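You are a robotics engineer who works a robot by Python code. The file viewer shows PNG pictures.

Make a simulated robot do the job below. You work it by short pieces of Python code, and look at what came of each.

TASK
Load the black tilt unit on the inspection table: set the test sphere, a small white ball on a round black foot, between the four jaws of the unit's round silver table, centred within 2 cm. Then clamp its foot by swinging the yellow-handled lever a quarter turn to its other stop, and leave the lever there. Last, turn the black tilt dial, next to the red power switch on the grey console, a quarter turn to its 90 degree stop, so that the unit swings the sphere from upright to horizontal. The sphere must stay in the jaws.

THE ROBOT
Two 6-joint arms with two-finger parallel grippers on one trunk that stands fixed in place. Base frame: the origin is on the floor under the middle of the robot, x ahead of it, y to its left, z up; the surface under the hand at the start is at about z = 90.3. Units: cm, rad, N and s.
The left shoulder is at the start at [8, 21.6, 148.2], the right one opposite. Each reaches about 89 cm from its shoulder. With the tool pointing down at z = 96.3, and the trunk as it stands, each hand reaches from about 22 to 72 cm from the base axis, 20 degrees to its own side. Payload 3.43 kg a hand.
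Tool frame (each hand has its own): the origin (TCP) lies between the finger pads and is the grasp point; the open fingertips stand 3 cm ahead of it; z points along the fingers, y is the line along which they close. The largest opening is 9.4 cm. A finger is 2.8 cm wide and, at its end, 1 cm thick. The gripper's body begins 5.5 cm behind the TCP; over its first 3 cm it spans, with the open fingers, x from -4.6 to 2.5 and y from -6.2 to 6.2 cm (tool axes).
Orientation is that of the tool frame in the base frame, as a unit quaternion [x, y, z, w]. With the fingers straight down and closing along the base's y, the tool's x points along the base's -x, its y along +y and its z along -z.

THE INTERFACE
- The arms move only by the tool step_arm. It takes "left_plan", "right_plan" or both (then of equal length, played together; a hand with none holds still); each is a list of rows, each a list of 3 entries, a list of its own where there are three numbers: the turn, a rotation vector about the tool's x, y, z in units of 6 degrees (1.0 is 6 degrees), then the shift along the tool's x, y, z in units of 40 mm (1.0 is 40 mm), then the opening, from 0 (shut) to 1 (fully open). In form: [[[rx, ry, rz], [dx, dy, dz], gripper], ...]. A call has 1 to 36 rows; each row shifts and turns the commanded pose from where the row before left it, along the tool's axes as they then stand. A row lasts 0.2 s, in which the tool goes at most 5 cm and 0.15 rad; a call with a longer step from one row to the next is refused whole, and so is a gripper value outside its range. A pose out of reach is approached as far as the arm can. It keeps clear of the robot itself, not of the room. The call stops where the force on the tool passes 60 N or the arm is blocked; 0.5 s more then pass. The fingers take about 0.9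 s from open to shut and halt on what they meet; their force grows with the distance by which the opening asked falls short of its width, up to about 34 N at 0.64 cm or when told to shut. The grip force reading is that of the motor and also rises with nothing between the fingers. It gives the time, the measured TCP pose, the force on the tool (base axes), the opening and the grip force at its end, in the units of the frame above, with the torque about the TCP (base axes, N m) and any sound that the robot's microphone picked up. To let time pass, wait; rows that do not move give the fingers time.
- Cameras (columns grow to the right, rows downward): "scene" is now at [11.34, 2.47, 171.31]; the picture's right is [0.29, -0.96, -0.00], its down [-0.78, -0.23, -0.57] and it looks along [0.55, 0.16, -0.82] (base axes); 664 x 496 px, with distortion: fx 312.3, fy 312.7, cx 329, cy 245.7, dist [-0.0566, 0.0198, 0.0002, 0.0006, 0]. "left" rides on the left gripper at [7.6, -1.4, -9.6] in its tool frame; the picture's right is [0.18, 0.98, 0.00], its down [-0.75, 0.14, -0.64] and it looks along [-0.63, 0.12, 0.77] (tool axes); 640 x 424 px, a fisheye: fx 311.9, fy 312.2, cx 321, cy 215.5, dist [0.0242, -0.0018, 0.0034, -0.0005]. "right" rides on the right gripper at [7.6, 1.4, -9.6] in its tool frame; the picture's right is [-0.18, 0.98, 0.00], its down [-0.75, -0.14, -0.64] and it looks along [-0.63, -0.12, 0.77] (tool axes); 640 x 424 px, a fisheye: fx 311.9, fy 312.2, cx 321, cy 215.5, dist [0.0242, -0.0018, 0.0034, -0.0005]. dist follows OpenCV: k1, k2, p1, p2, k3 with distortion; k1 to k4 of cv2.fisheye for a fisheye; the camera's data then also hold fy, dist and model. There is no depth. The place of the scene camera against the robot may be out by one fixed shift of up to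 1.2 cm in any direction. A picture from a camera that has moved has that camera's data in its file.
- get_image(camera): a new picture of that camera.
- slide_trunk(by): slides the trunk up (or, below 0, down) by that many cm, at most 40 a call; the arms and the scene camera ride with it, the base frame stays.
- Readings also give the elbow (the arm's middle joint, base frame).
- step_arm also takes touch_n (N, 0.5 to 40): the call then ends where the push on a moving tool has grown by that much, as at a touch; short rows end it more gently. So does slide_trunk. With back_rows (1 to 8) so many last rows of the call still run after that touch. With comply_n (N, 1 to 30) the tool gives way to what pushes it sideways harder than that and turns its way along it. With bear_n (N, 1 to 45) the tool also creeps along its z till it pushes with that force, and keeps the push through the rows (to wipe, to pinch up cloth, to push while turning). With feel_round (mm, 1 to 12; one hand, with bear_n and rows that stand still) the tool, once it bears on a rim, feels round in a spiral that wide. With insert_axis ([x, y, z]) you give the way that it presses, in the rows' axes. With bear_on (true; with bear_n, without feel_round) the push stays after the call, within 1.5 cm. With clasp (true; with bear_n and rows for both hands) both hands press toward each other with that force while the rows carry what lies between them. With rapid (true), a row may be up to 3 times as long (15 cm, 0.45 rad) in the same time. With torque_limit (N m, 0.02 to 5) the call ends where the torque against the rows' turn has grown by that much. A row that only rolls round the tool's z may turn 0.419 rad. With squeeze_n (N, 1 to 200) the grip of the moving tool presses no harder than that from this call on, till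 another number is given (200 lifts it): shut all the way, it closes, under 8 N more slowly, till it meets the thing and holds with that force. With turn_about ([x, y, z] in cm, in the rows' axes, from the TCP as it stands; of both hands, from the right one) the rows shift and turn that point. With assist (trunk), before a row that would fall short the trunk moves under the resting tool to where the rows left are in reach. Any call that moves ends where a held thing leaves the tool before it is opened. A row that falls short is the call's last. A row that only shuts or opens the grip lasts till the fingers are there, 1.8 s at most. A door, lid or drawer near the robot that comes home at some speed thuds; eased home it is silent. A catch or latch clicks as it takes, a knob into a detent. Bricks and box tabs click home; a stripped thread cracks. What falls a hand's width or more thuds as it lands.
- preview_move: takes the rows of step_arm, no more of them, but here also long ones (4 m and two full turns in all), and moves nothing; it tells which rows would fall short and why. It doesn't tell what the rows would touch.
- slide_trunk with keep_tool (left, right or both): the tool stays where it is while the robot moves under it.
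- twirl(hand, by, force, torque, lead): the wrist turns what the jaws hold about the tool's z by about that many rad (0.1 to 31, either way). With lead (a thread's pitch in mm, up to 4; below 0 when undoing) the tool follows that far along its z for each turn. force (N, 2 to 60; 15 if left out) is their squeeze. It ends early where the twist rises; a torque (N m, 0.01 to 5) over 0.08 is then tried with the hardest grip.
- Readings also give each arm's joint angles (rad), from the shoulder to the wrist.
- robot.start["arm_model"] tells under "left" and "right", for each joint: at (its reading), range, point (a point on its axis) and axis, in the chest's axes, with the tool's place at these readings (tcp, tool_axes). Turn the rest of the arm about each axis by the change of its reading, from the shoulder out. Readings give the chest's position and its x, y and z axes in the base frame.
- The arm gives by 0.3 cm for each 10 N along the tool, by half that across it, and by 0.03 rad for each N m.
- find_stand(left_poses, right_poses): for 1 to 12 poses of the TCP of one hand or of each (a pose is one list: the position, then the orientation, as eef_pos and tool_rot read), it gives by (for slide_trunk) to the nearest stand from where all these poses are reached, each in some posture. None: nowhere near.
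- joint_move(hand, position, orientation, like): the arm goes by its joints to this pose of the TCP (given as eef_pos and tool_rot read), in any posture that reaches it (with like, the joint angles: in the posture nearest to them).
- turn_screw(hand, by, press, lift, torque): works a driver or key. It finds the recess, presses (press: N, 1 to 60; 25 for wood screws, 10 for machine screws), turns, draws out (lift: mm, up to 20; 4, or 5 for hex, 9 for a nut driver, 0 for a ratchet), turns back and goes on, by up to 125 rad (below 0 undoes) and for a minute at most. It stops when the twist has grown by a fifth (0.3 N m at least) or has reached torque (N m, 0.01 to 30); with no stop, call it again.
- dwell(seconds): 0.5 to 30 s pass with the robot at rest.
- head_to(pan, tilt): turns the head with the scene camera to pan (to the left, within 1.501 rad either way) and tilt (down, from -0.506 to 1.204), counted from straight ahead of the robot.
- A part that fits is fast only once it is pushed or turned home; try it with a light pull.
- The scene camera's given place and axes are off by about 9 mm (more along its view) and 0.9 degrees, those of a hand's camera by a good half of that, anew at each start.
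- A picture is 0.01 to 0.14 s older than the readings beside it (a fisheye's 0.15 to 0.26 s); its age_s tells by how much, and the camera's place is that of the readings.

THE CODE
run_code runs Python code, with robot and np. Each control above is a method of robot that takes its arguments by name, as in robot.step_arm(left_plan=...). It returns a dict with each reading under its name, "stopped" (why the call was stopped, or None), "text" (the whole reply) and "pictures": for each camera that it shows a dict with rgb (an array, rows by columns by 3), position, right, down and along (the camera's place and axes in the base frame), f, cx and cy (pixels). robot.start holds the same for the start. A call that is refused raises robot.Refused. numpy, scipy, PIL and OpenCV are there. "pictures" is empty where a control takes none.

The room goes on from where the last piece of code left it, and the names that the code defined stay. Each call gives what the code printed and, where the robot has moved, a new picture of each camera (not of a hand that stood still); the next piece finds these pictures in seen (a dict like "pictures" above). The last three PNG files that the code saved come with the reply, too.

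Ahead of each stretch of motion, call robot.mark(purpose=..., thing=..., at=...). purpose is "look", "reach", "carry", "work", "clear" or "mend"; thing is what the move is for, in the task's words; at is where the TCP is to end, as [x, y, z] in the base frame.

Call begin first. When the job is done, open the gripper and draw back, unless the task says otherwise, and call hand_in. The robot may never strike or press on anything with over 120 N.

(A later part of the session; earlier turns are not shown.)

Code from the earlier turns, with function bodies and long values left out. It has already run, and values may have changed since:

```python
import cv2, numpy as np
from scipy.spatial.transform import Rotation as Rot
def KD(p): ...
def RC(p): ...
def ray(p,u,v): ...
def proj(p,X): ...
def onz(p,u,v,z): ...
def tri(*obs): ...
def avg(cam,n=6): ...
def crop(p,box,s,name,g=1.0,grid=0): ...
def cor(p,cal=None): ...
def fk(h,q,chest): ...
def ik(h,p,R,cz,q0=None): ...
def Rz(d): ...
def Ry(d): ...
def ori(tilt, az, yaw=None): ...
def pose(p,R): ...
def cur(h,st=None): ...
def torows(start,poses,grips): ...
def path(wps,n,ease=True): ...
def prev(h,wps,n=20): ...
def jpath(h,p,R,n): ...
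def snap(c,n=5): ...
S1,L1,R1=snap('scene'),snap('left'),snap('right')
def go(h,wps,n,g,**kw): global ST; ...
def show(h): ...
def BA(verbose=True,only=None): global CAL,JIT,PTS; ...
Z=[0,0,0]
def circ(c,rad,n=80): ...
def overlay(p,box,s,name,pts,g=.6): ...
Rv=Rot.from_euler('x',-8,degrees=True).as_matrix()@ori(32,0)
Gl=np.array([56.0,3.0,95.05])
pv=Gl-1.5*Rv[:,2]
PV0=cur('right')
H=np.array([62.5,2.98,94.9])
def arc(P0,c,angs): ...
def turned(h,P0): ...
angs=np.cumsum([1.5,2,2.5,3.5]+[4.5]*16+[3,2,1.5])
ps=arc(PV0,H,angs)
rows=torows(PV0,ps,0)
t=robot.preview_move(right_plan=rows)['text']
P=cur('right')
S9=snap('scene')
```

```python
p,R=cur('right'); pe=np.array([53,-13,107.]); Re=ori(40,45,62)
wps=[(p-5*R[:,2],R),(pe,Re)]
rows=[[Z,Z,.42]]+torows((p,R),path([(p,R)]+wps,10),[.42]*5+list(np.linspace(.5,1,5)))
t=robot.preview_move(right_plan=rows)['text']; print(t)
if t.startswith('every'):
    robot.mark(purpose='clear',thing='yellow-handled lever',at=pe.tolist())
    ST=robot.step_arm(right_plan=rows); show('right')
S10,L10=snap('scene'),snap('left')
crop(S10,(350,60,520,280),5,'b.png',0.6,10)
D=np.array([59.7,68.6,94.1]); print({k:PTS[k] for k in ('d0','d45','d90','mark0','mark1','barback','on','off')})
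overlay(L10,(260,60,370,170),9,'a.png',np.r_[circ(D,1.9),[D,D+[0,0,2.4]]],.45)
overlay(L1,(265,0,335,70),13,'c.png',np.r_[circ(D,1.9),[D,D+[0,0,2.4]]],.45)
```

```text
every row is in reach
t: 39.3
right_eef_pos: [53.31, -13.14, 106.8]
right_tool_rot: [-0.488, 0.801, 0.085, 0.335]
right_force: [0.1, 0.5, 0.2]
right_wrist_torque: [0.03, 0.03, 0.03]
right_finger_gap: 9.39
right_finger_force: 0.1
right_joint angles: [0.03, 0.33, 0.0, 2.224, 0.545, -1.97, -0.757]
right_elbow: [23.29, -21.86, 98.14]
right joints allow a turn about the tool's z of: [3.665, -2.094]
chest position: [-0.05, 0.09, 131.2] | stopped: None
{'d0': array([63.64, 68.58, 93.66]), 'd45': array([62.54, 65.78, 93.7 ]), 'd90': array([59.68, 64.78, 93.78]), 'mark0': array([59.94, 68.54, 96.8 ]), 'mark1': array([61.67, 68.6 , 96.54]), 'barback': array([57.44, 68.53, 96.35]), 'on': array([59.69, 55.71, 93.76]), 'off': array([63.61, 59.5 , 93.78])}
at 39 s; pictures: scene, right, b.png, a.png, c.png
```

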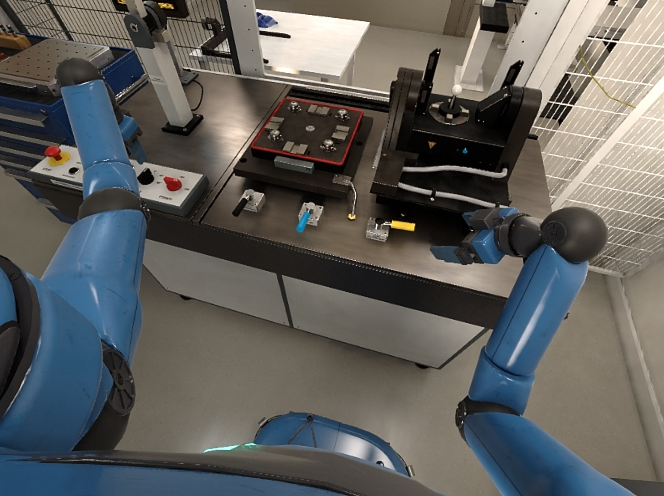

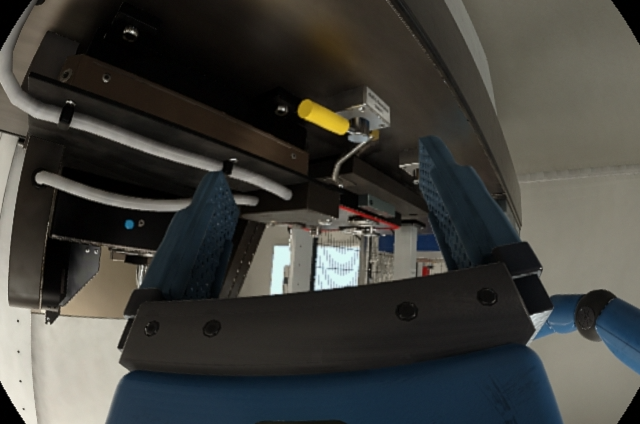

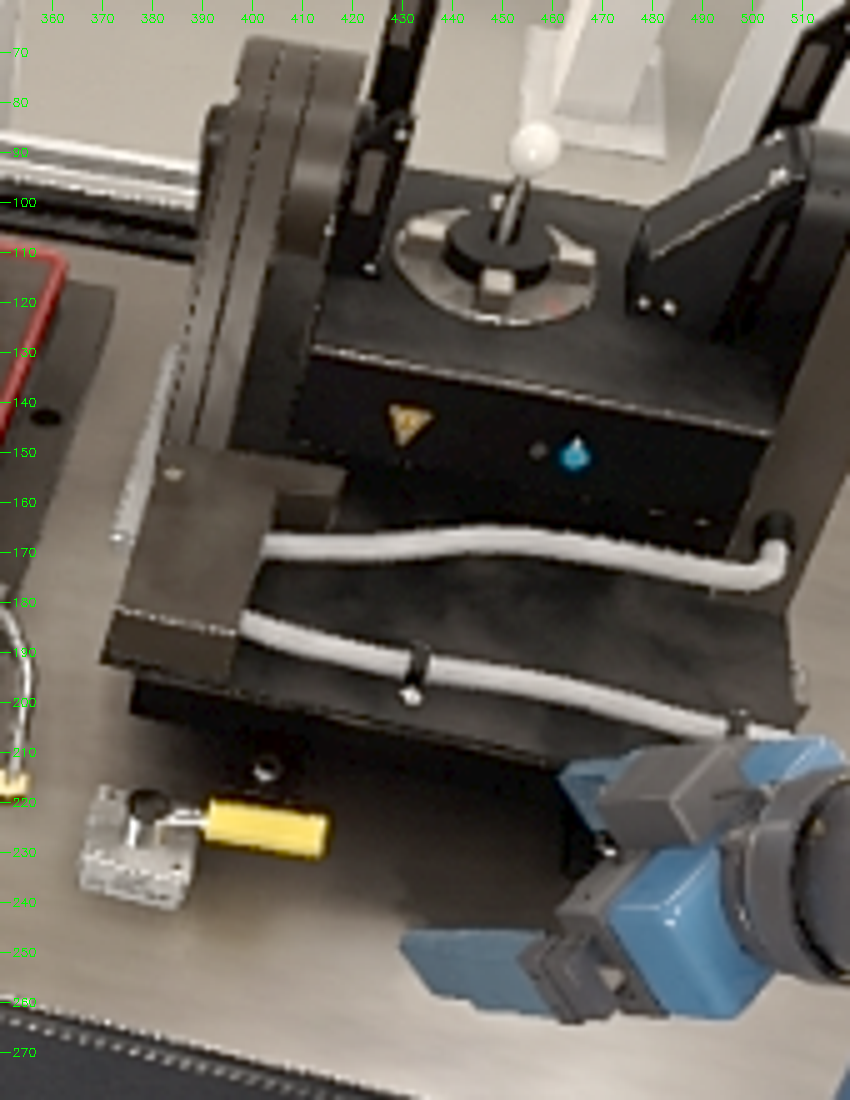

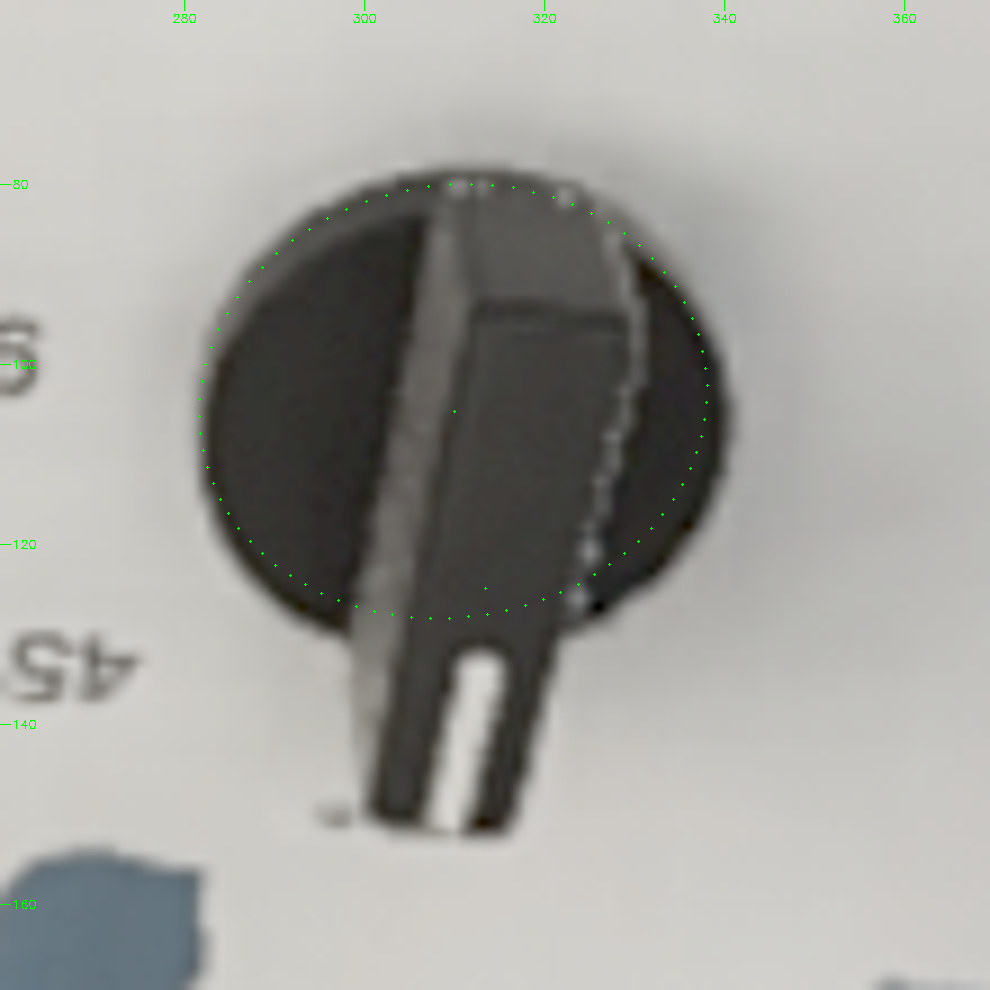

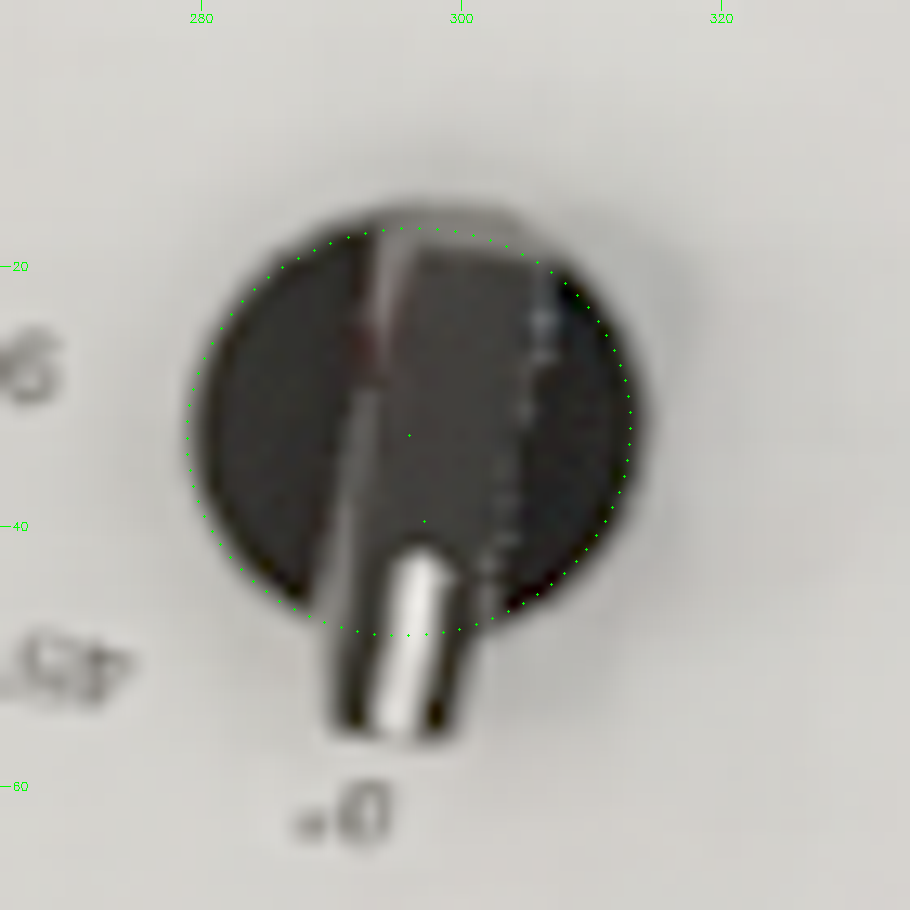

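```python
G=np.array([59.62,68.62,95.85]); TL=10.5
def dpose(y,G=None):
    R=ori(TL,42,y); return ((globals()['G'] if G is None else G)-2.2*R[:,2],R)
print([ik('left',*dpose(y),131.2,ST['left_joint angles']) for y in (0,-95)])
ps=path([cur('left'),dpose(0)],8)
t=robot.preview_move(left_plan=torows(cur('left'),ps+[dpose(-y) for y in range(6,103,6)],.36))['text']; print(t)
if t.startswith('every'):
    robot.mark(purpose='reach',thing='black tilt dial',at=dpose(0)[0].tolist())
    go('left',[dpose(0)],8,.36,touch_n=6)
    L11=snap('left'); D=np.array([59.62,68.62,94.4]); p,R=cur('left')
    overlay(L11,(240,90,400,240),6,'a.png',np.r_[circ(D,1.9),[PTS['mark0'],PTS['mark1'],PTS['barback']]],.5)
```

```text
[(array([ 0.74,  1.08,  0.  ,  0.63,  0.  , -1.53, -0.74]), 0.0), (array([ 0.74,  1.08,  0.  ,  0.63,  0.  , -1.53, -2.4 ]), 0.0)]
every row is in reach
t: 42.5
left_eef_pos: [59.25, 68.33, 98.32]
left_tool_rot: [-0.001, 0.996, 0.062, 0.067]
left_force: [-0.1, 0.8, 4.1]
left_wrist_torque: [-0.02, 0.06, 0.0]
left_finger_gap: 3.3
left_finger_force: 0.1
left_joint angles: [0.74, 1.08, 0.0, 0.635, 0.0, -1.532, -0.737]
left_elbow: [33.01, 44.34, 117.24]
left joints allow a turn about the tool's z of: [2.269, -3.665]
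chest position: [-0.12, -0.08, 131.15] | stopped: None
at 43 s; pictures: scene, left, a.png
```

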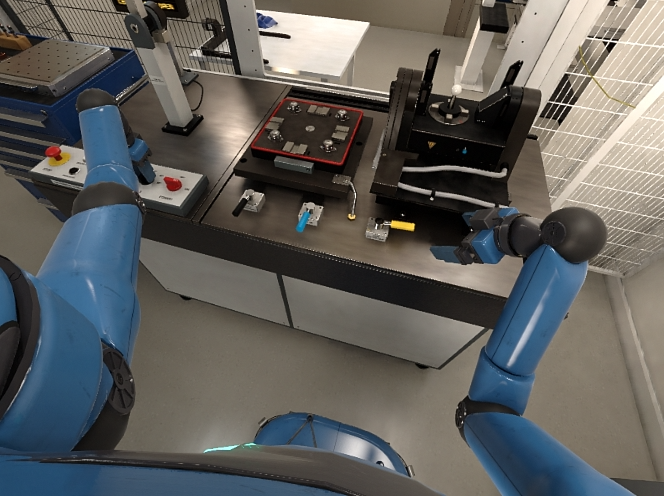

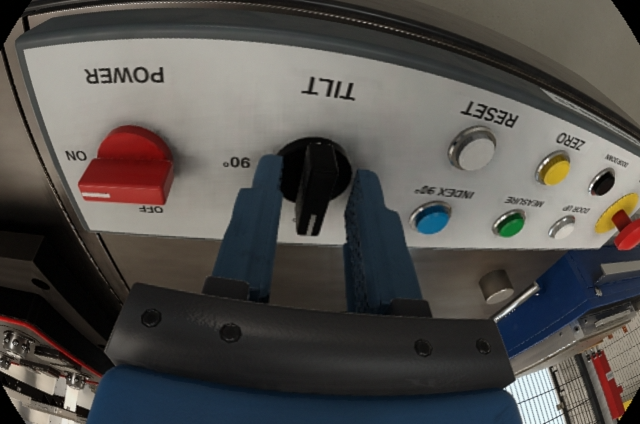

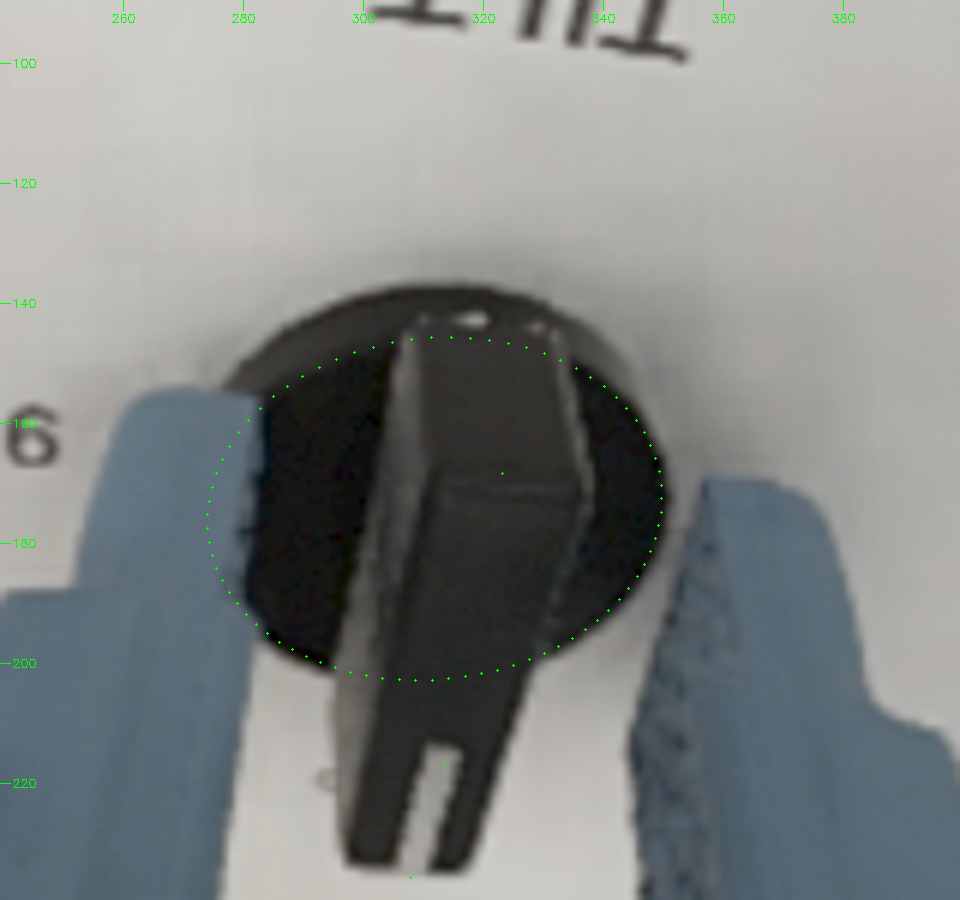

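```python
p,R=cur('left')
rows=torows((p,R),[(p+[0.05,0,.3],R)],.3)+[[Z,Z,0],[Z,Z,0]]
robot.mark(purpose='reach',thing='black tilt dial',at=(p+[0.05,0,.3]).tolist())
ST=robot.step_arm(left_plan=rows,squeeze_n=16); show('left')
```

```text
t: 44.4
left_eef_pos: [59.33, 68.11, 98.34]
left_tool_rot: [0.0, 0.996, 0.059, 0.069]
left_force: [0.1, 0.0, 1.8]
left_mean force: [0.49, -0.1, 0.82]
left_wrist_torque: [-0.12, 0.0, -0.03]
left_finger_gap: 1.4
left_finger_force: 14.3
left_joint angles: [0.74, 1.08, 0.0, 0.639, 0.005, -1.538, -0.738]
left_elbow: [33.01, 44.34, 117.24]
left joints allow a turn about the tool's z of: [2.269, -3.665]
chest position: [0.09, -0.01, 131.15] | stopped: None
at 44 s; pictures: scene, left
```

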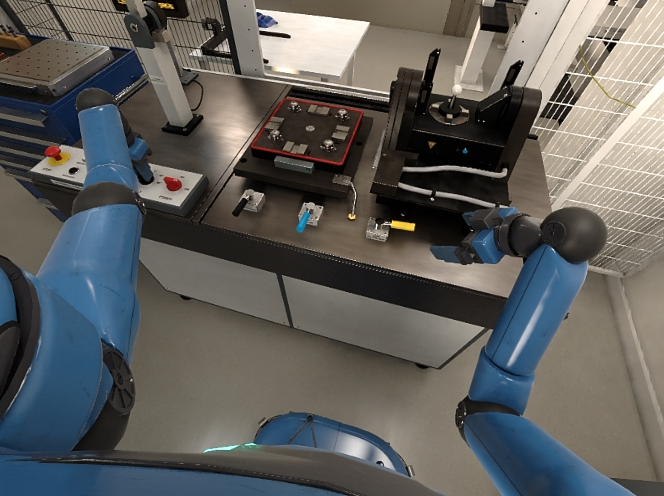

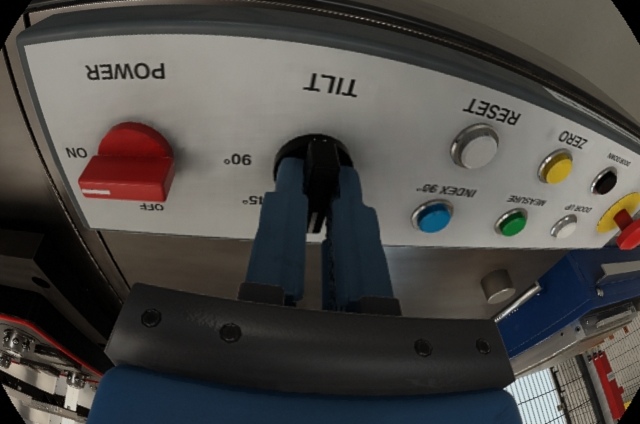

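```python
PD0=cur('left')
robot.mark(purpose='work',thing='black tilt dial',at=PD0[0].tolist())
steps=[2,4]+[6]*12+[4,3,2]
ST=robot.step_arm(left_plan=[[[0,0,a/6],Z,0] for a in steps],torque_limit=0.35); show('left'); print(turned('left',PD0))
```

```text
t: 48.5
left_eef_pos: [59.15, 68.05, 98.31]
left_tool_rot: [0.687, 0.721, 0.086, 0.007]
left_force: [-5.3, -7.0, 2.6]
left_wrist_torque: [-0.25, 0.25, 0.01]
left_finger_gap: 1.41
left_finger_force: 13.8
left_joint angles: [0.738, 1.087, 0.0, 0.625, 0.002, -1.539, -2.26]
left_elbow: [32.99, 44.17, 117.79]
left joints allow a turn about the tool's z of: [0.698, -5.236]
chest position: [0.03, -0.17, 131.18]
heard: click | stopped: None
[ 11.45  10.54 -85.85]
at 49 s; pictures: scene, left
```

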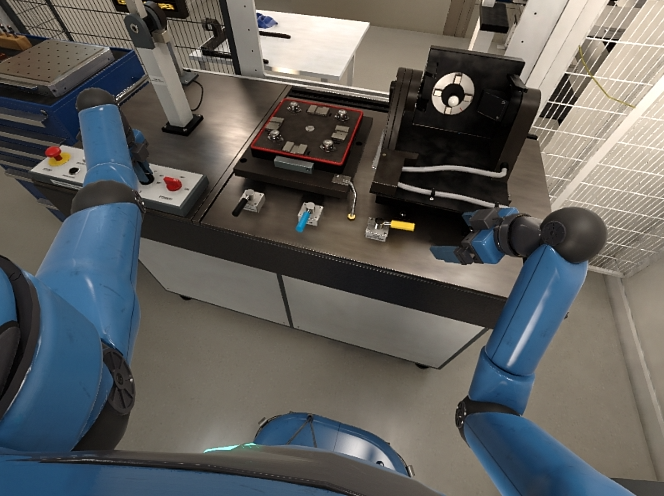

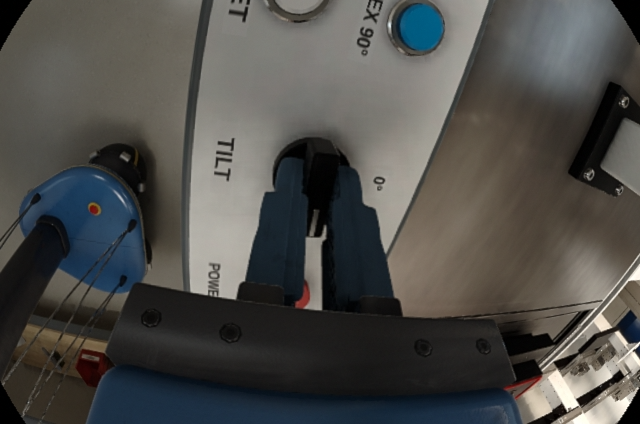

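```python
p,R=cur('left'); d=(R.T@np.array([-.04,-.05,0])/4).tolist()
ST=robot.step_arm(left_plan=[[[0,0,1.25/6],d if i<2 else Z,0] for i in range(8)],torque_limit=0.14); show('left'); print(turned('left',PD0))
```

```text
t: 50.4
left_eef_pos: [59.18, 68.05, 98.33]
left_tool_rot: [0.707, 0.702, 0.085, -0.001]
left_force: [1.0, -0.9, 0.7]
left_wrist_torque: [-0.06, 0.17, 0.17]
left_finger_gap: 1.37
left_finger_force: 14.5
left_joint angles: [0.735, 1.079, 0.0, 0.646, -0.009, -1.553, -2.314]
left_elbow: [33.22, 44.17, 117.33]
left joints allow a turn about the tool's z of: [0.698, -5.236]
chest position: [0.05, -0.03, 131.21]
heard: click
stopped in row 5 (left hand): the torque grew by the amount asked; the commanded pose is now the measured one | stopped: stopped in row 5 (left hand): the torque grew by the amount asked; the commanded pose is now the measured one
[ 11.73  11.61 -88.97]
at 50 s; pictures: scene, left
```

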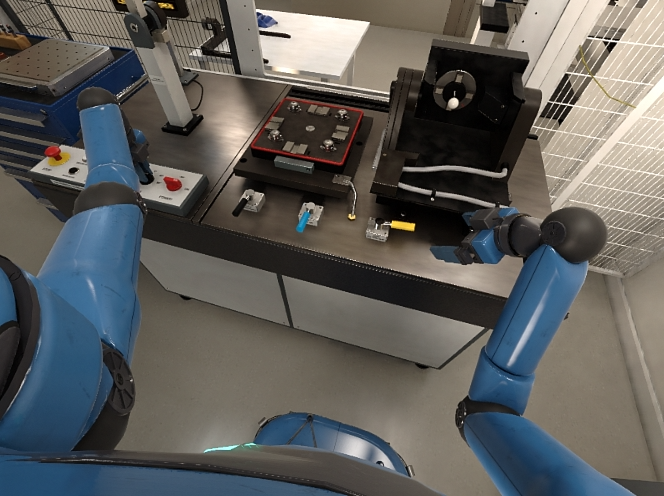

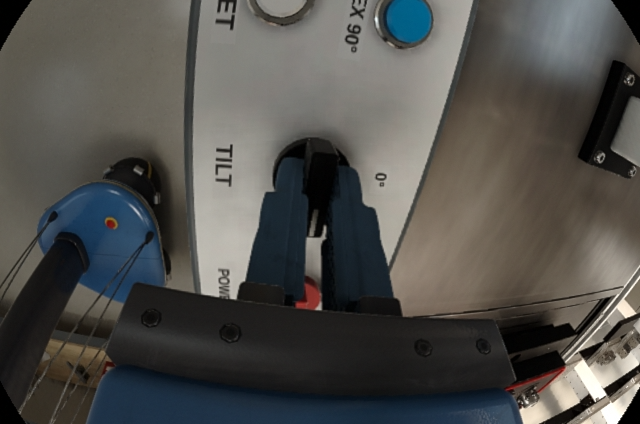

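```python
p,R=cur('left'); pe=p-12*R[:,2]
rows=[[Z,Z,.36]]+torows((p,R),path([(p,R),(pe,R)],7),[.36,.36,.45,.6,.8,1,1])
t=robot.preview_move(left_plan=rows)['text']; print(t)
if t.startswith('every'):
    robot.mark(purpose='clear',thing='black tilt dial',at=pe.tolist())
    ST=robot.step_arm(left_plan=rows); show('left')
S12,L12,R12=snap('scene'),snap('left'),snap('right')
crop(S12,(350,30,550,260),5,'a.png',0.6,10)
crop(L12,(230,20,410,220),5,'b.png',0.6,10)
crop(R12,(20,180,220,360),5,'c.png',0.5,10)
```

```text
every row is in reach
t: 52.9
left_eef_pos: [57.71, 66.61, 110.04]
left_tool_rot: [0.707, 0.702, 0.088, 0.002]
left_force: [-0.1, 0.2, -0.1]
left_wrist_torque: [-0.03, 0.02, 0.03]
left_finger_gap: 9.41
left_finger_force: 0.0
left_joint angles: [0.735, 1.1, 0.0, 0.981, -0.005, -1.904, -2.316]
left_elbow: [33.15, 44.63, 118.26]
left joints allow a turn about the tool's z of: [0.698, -5.236]
chest position: [0.03, -0.03, 131.21] | stopped: None
at 53 s; pictures: scene, left, a.png, b.png, c.png
```

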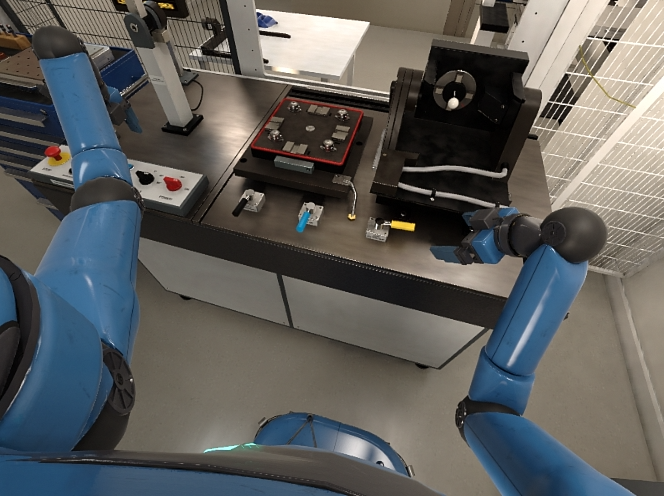

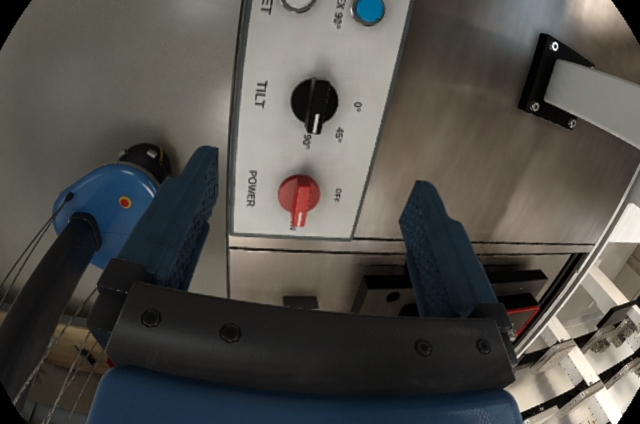

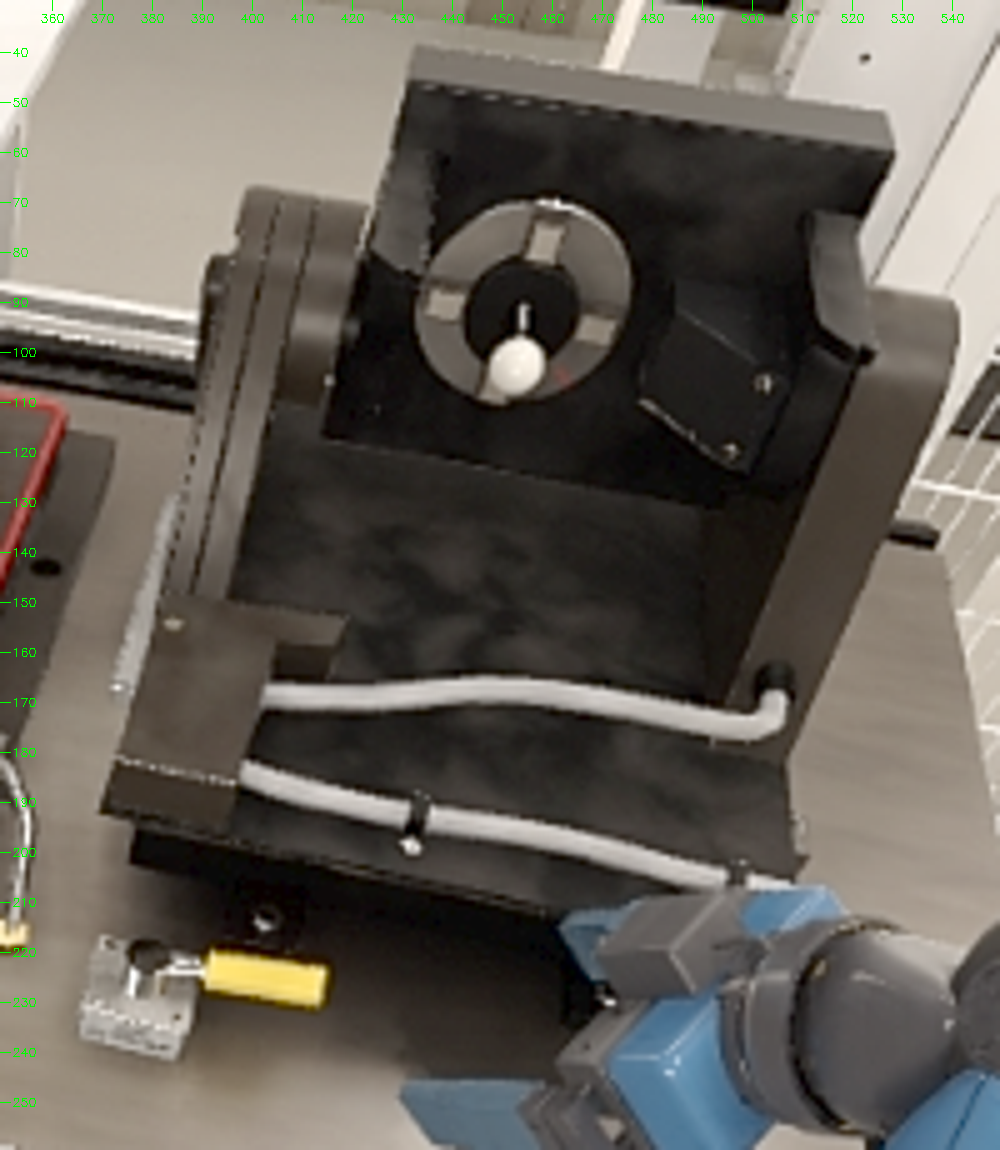

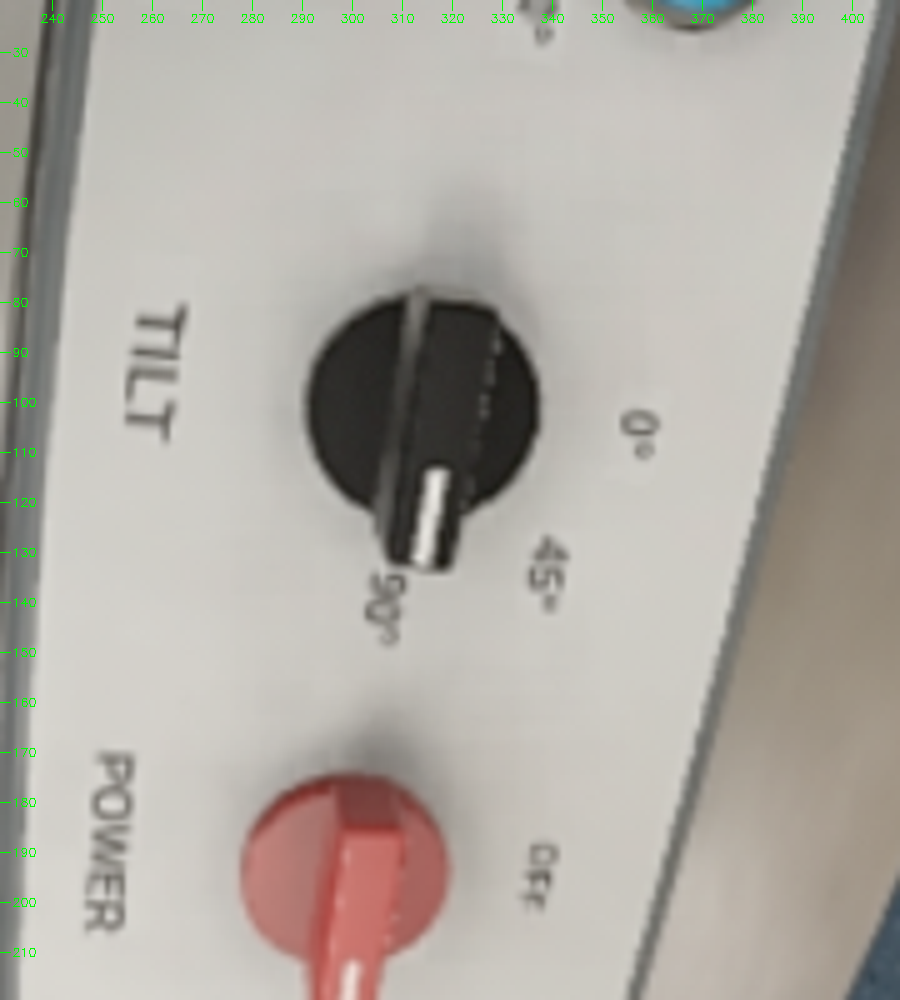

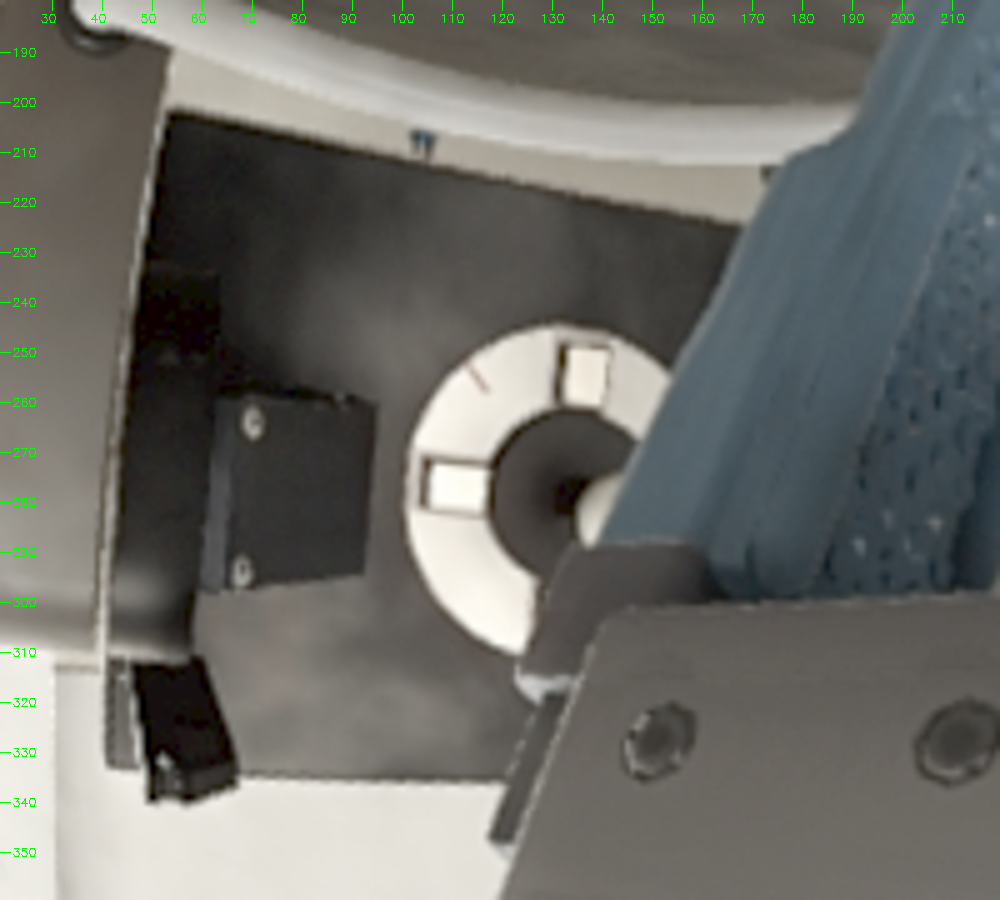

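```python
s,l,r=cor(S12),cor(L12),cor(R12)
d=onz(l,314,132.5,96.6)-onz(l,316.8,113,96.6); print('dial',np.degrees(np.arctan2(d[1],d[0])))
d=onz(s,414.5,226.8,95.3)-onz(s,391,223.3,94.85); print('lever',np.degrees(np.arctan2(d[1],d[0])))
b=tri((s,452.7,102.8),(r,143.3,282.3)); f=tri((s,454,91.5),(r,135,279)); print(b,f)
d=b[0]-f[0]; print('stem from vertical',np.degrees(np.arccos(d[2]/np.linalg.norm(d))))
jr=tri((s,468.7,95.7),(r,111.3,276.7))[0]; print('right jaw',jr)
o,dd=ray(r,137,254.7); print('lower jaw',o+dd*(jr[0]-o[0])/dd[0]); o,dd=ray(s,458,78.3); print('upper jaw',o+dd*(jr[0]-o[0])/dd[0])
```

```text
dial -88.20255807854817
lever -88.06354320561647
(array([ 89.1 ,  -7.89, 113.35]), [0.05, 0.05]) (array([ 94.14,  -7.76, 113.54]), [0.12, 0.12])
stem from vertical 92.1429434663679
right jaw [ 93.69 -11.62 113.43]
lower jaw [ 93.69  -7.85 109.72]
upper jaw [ 93.69  -7.7  117.18]
at 53 s; pictures: none, as the robot has not moved
```

Request:
hand_in()

```text
Handed in.
```

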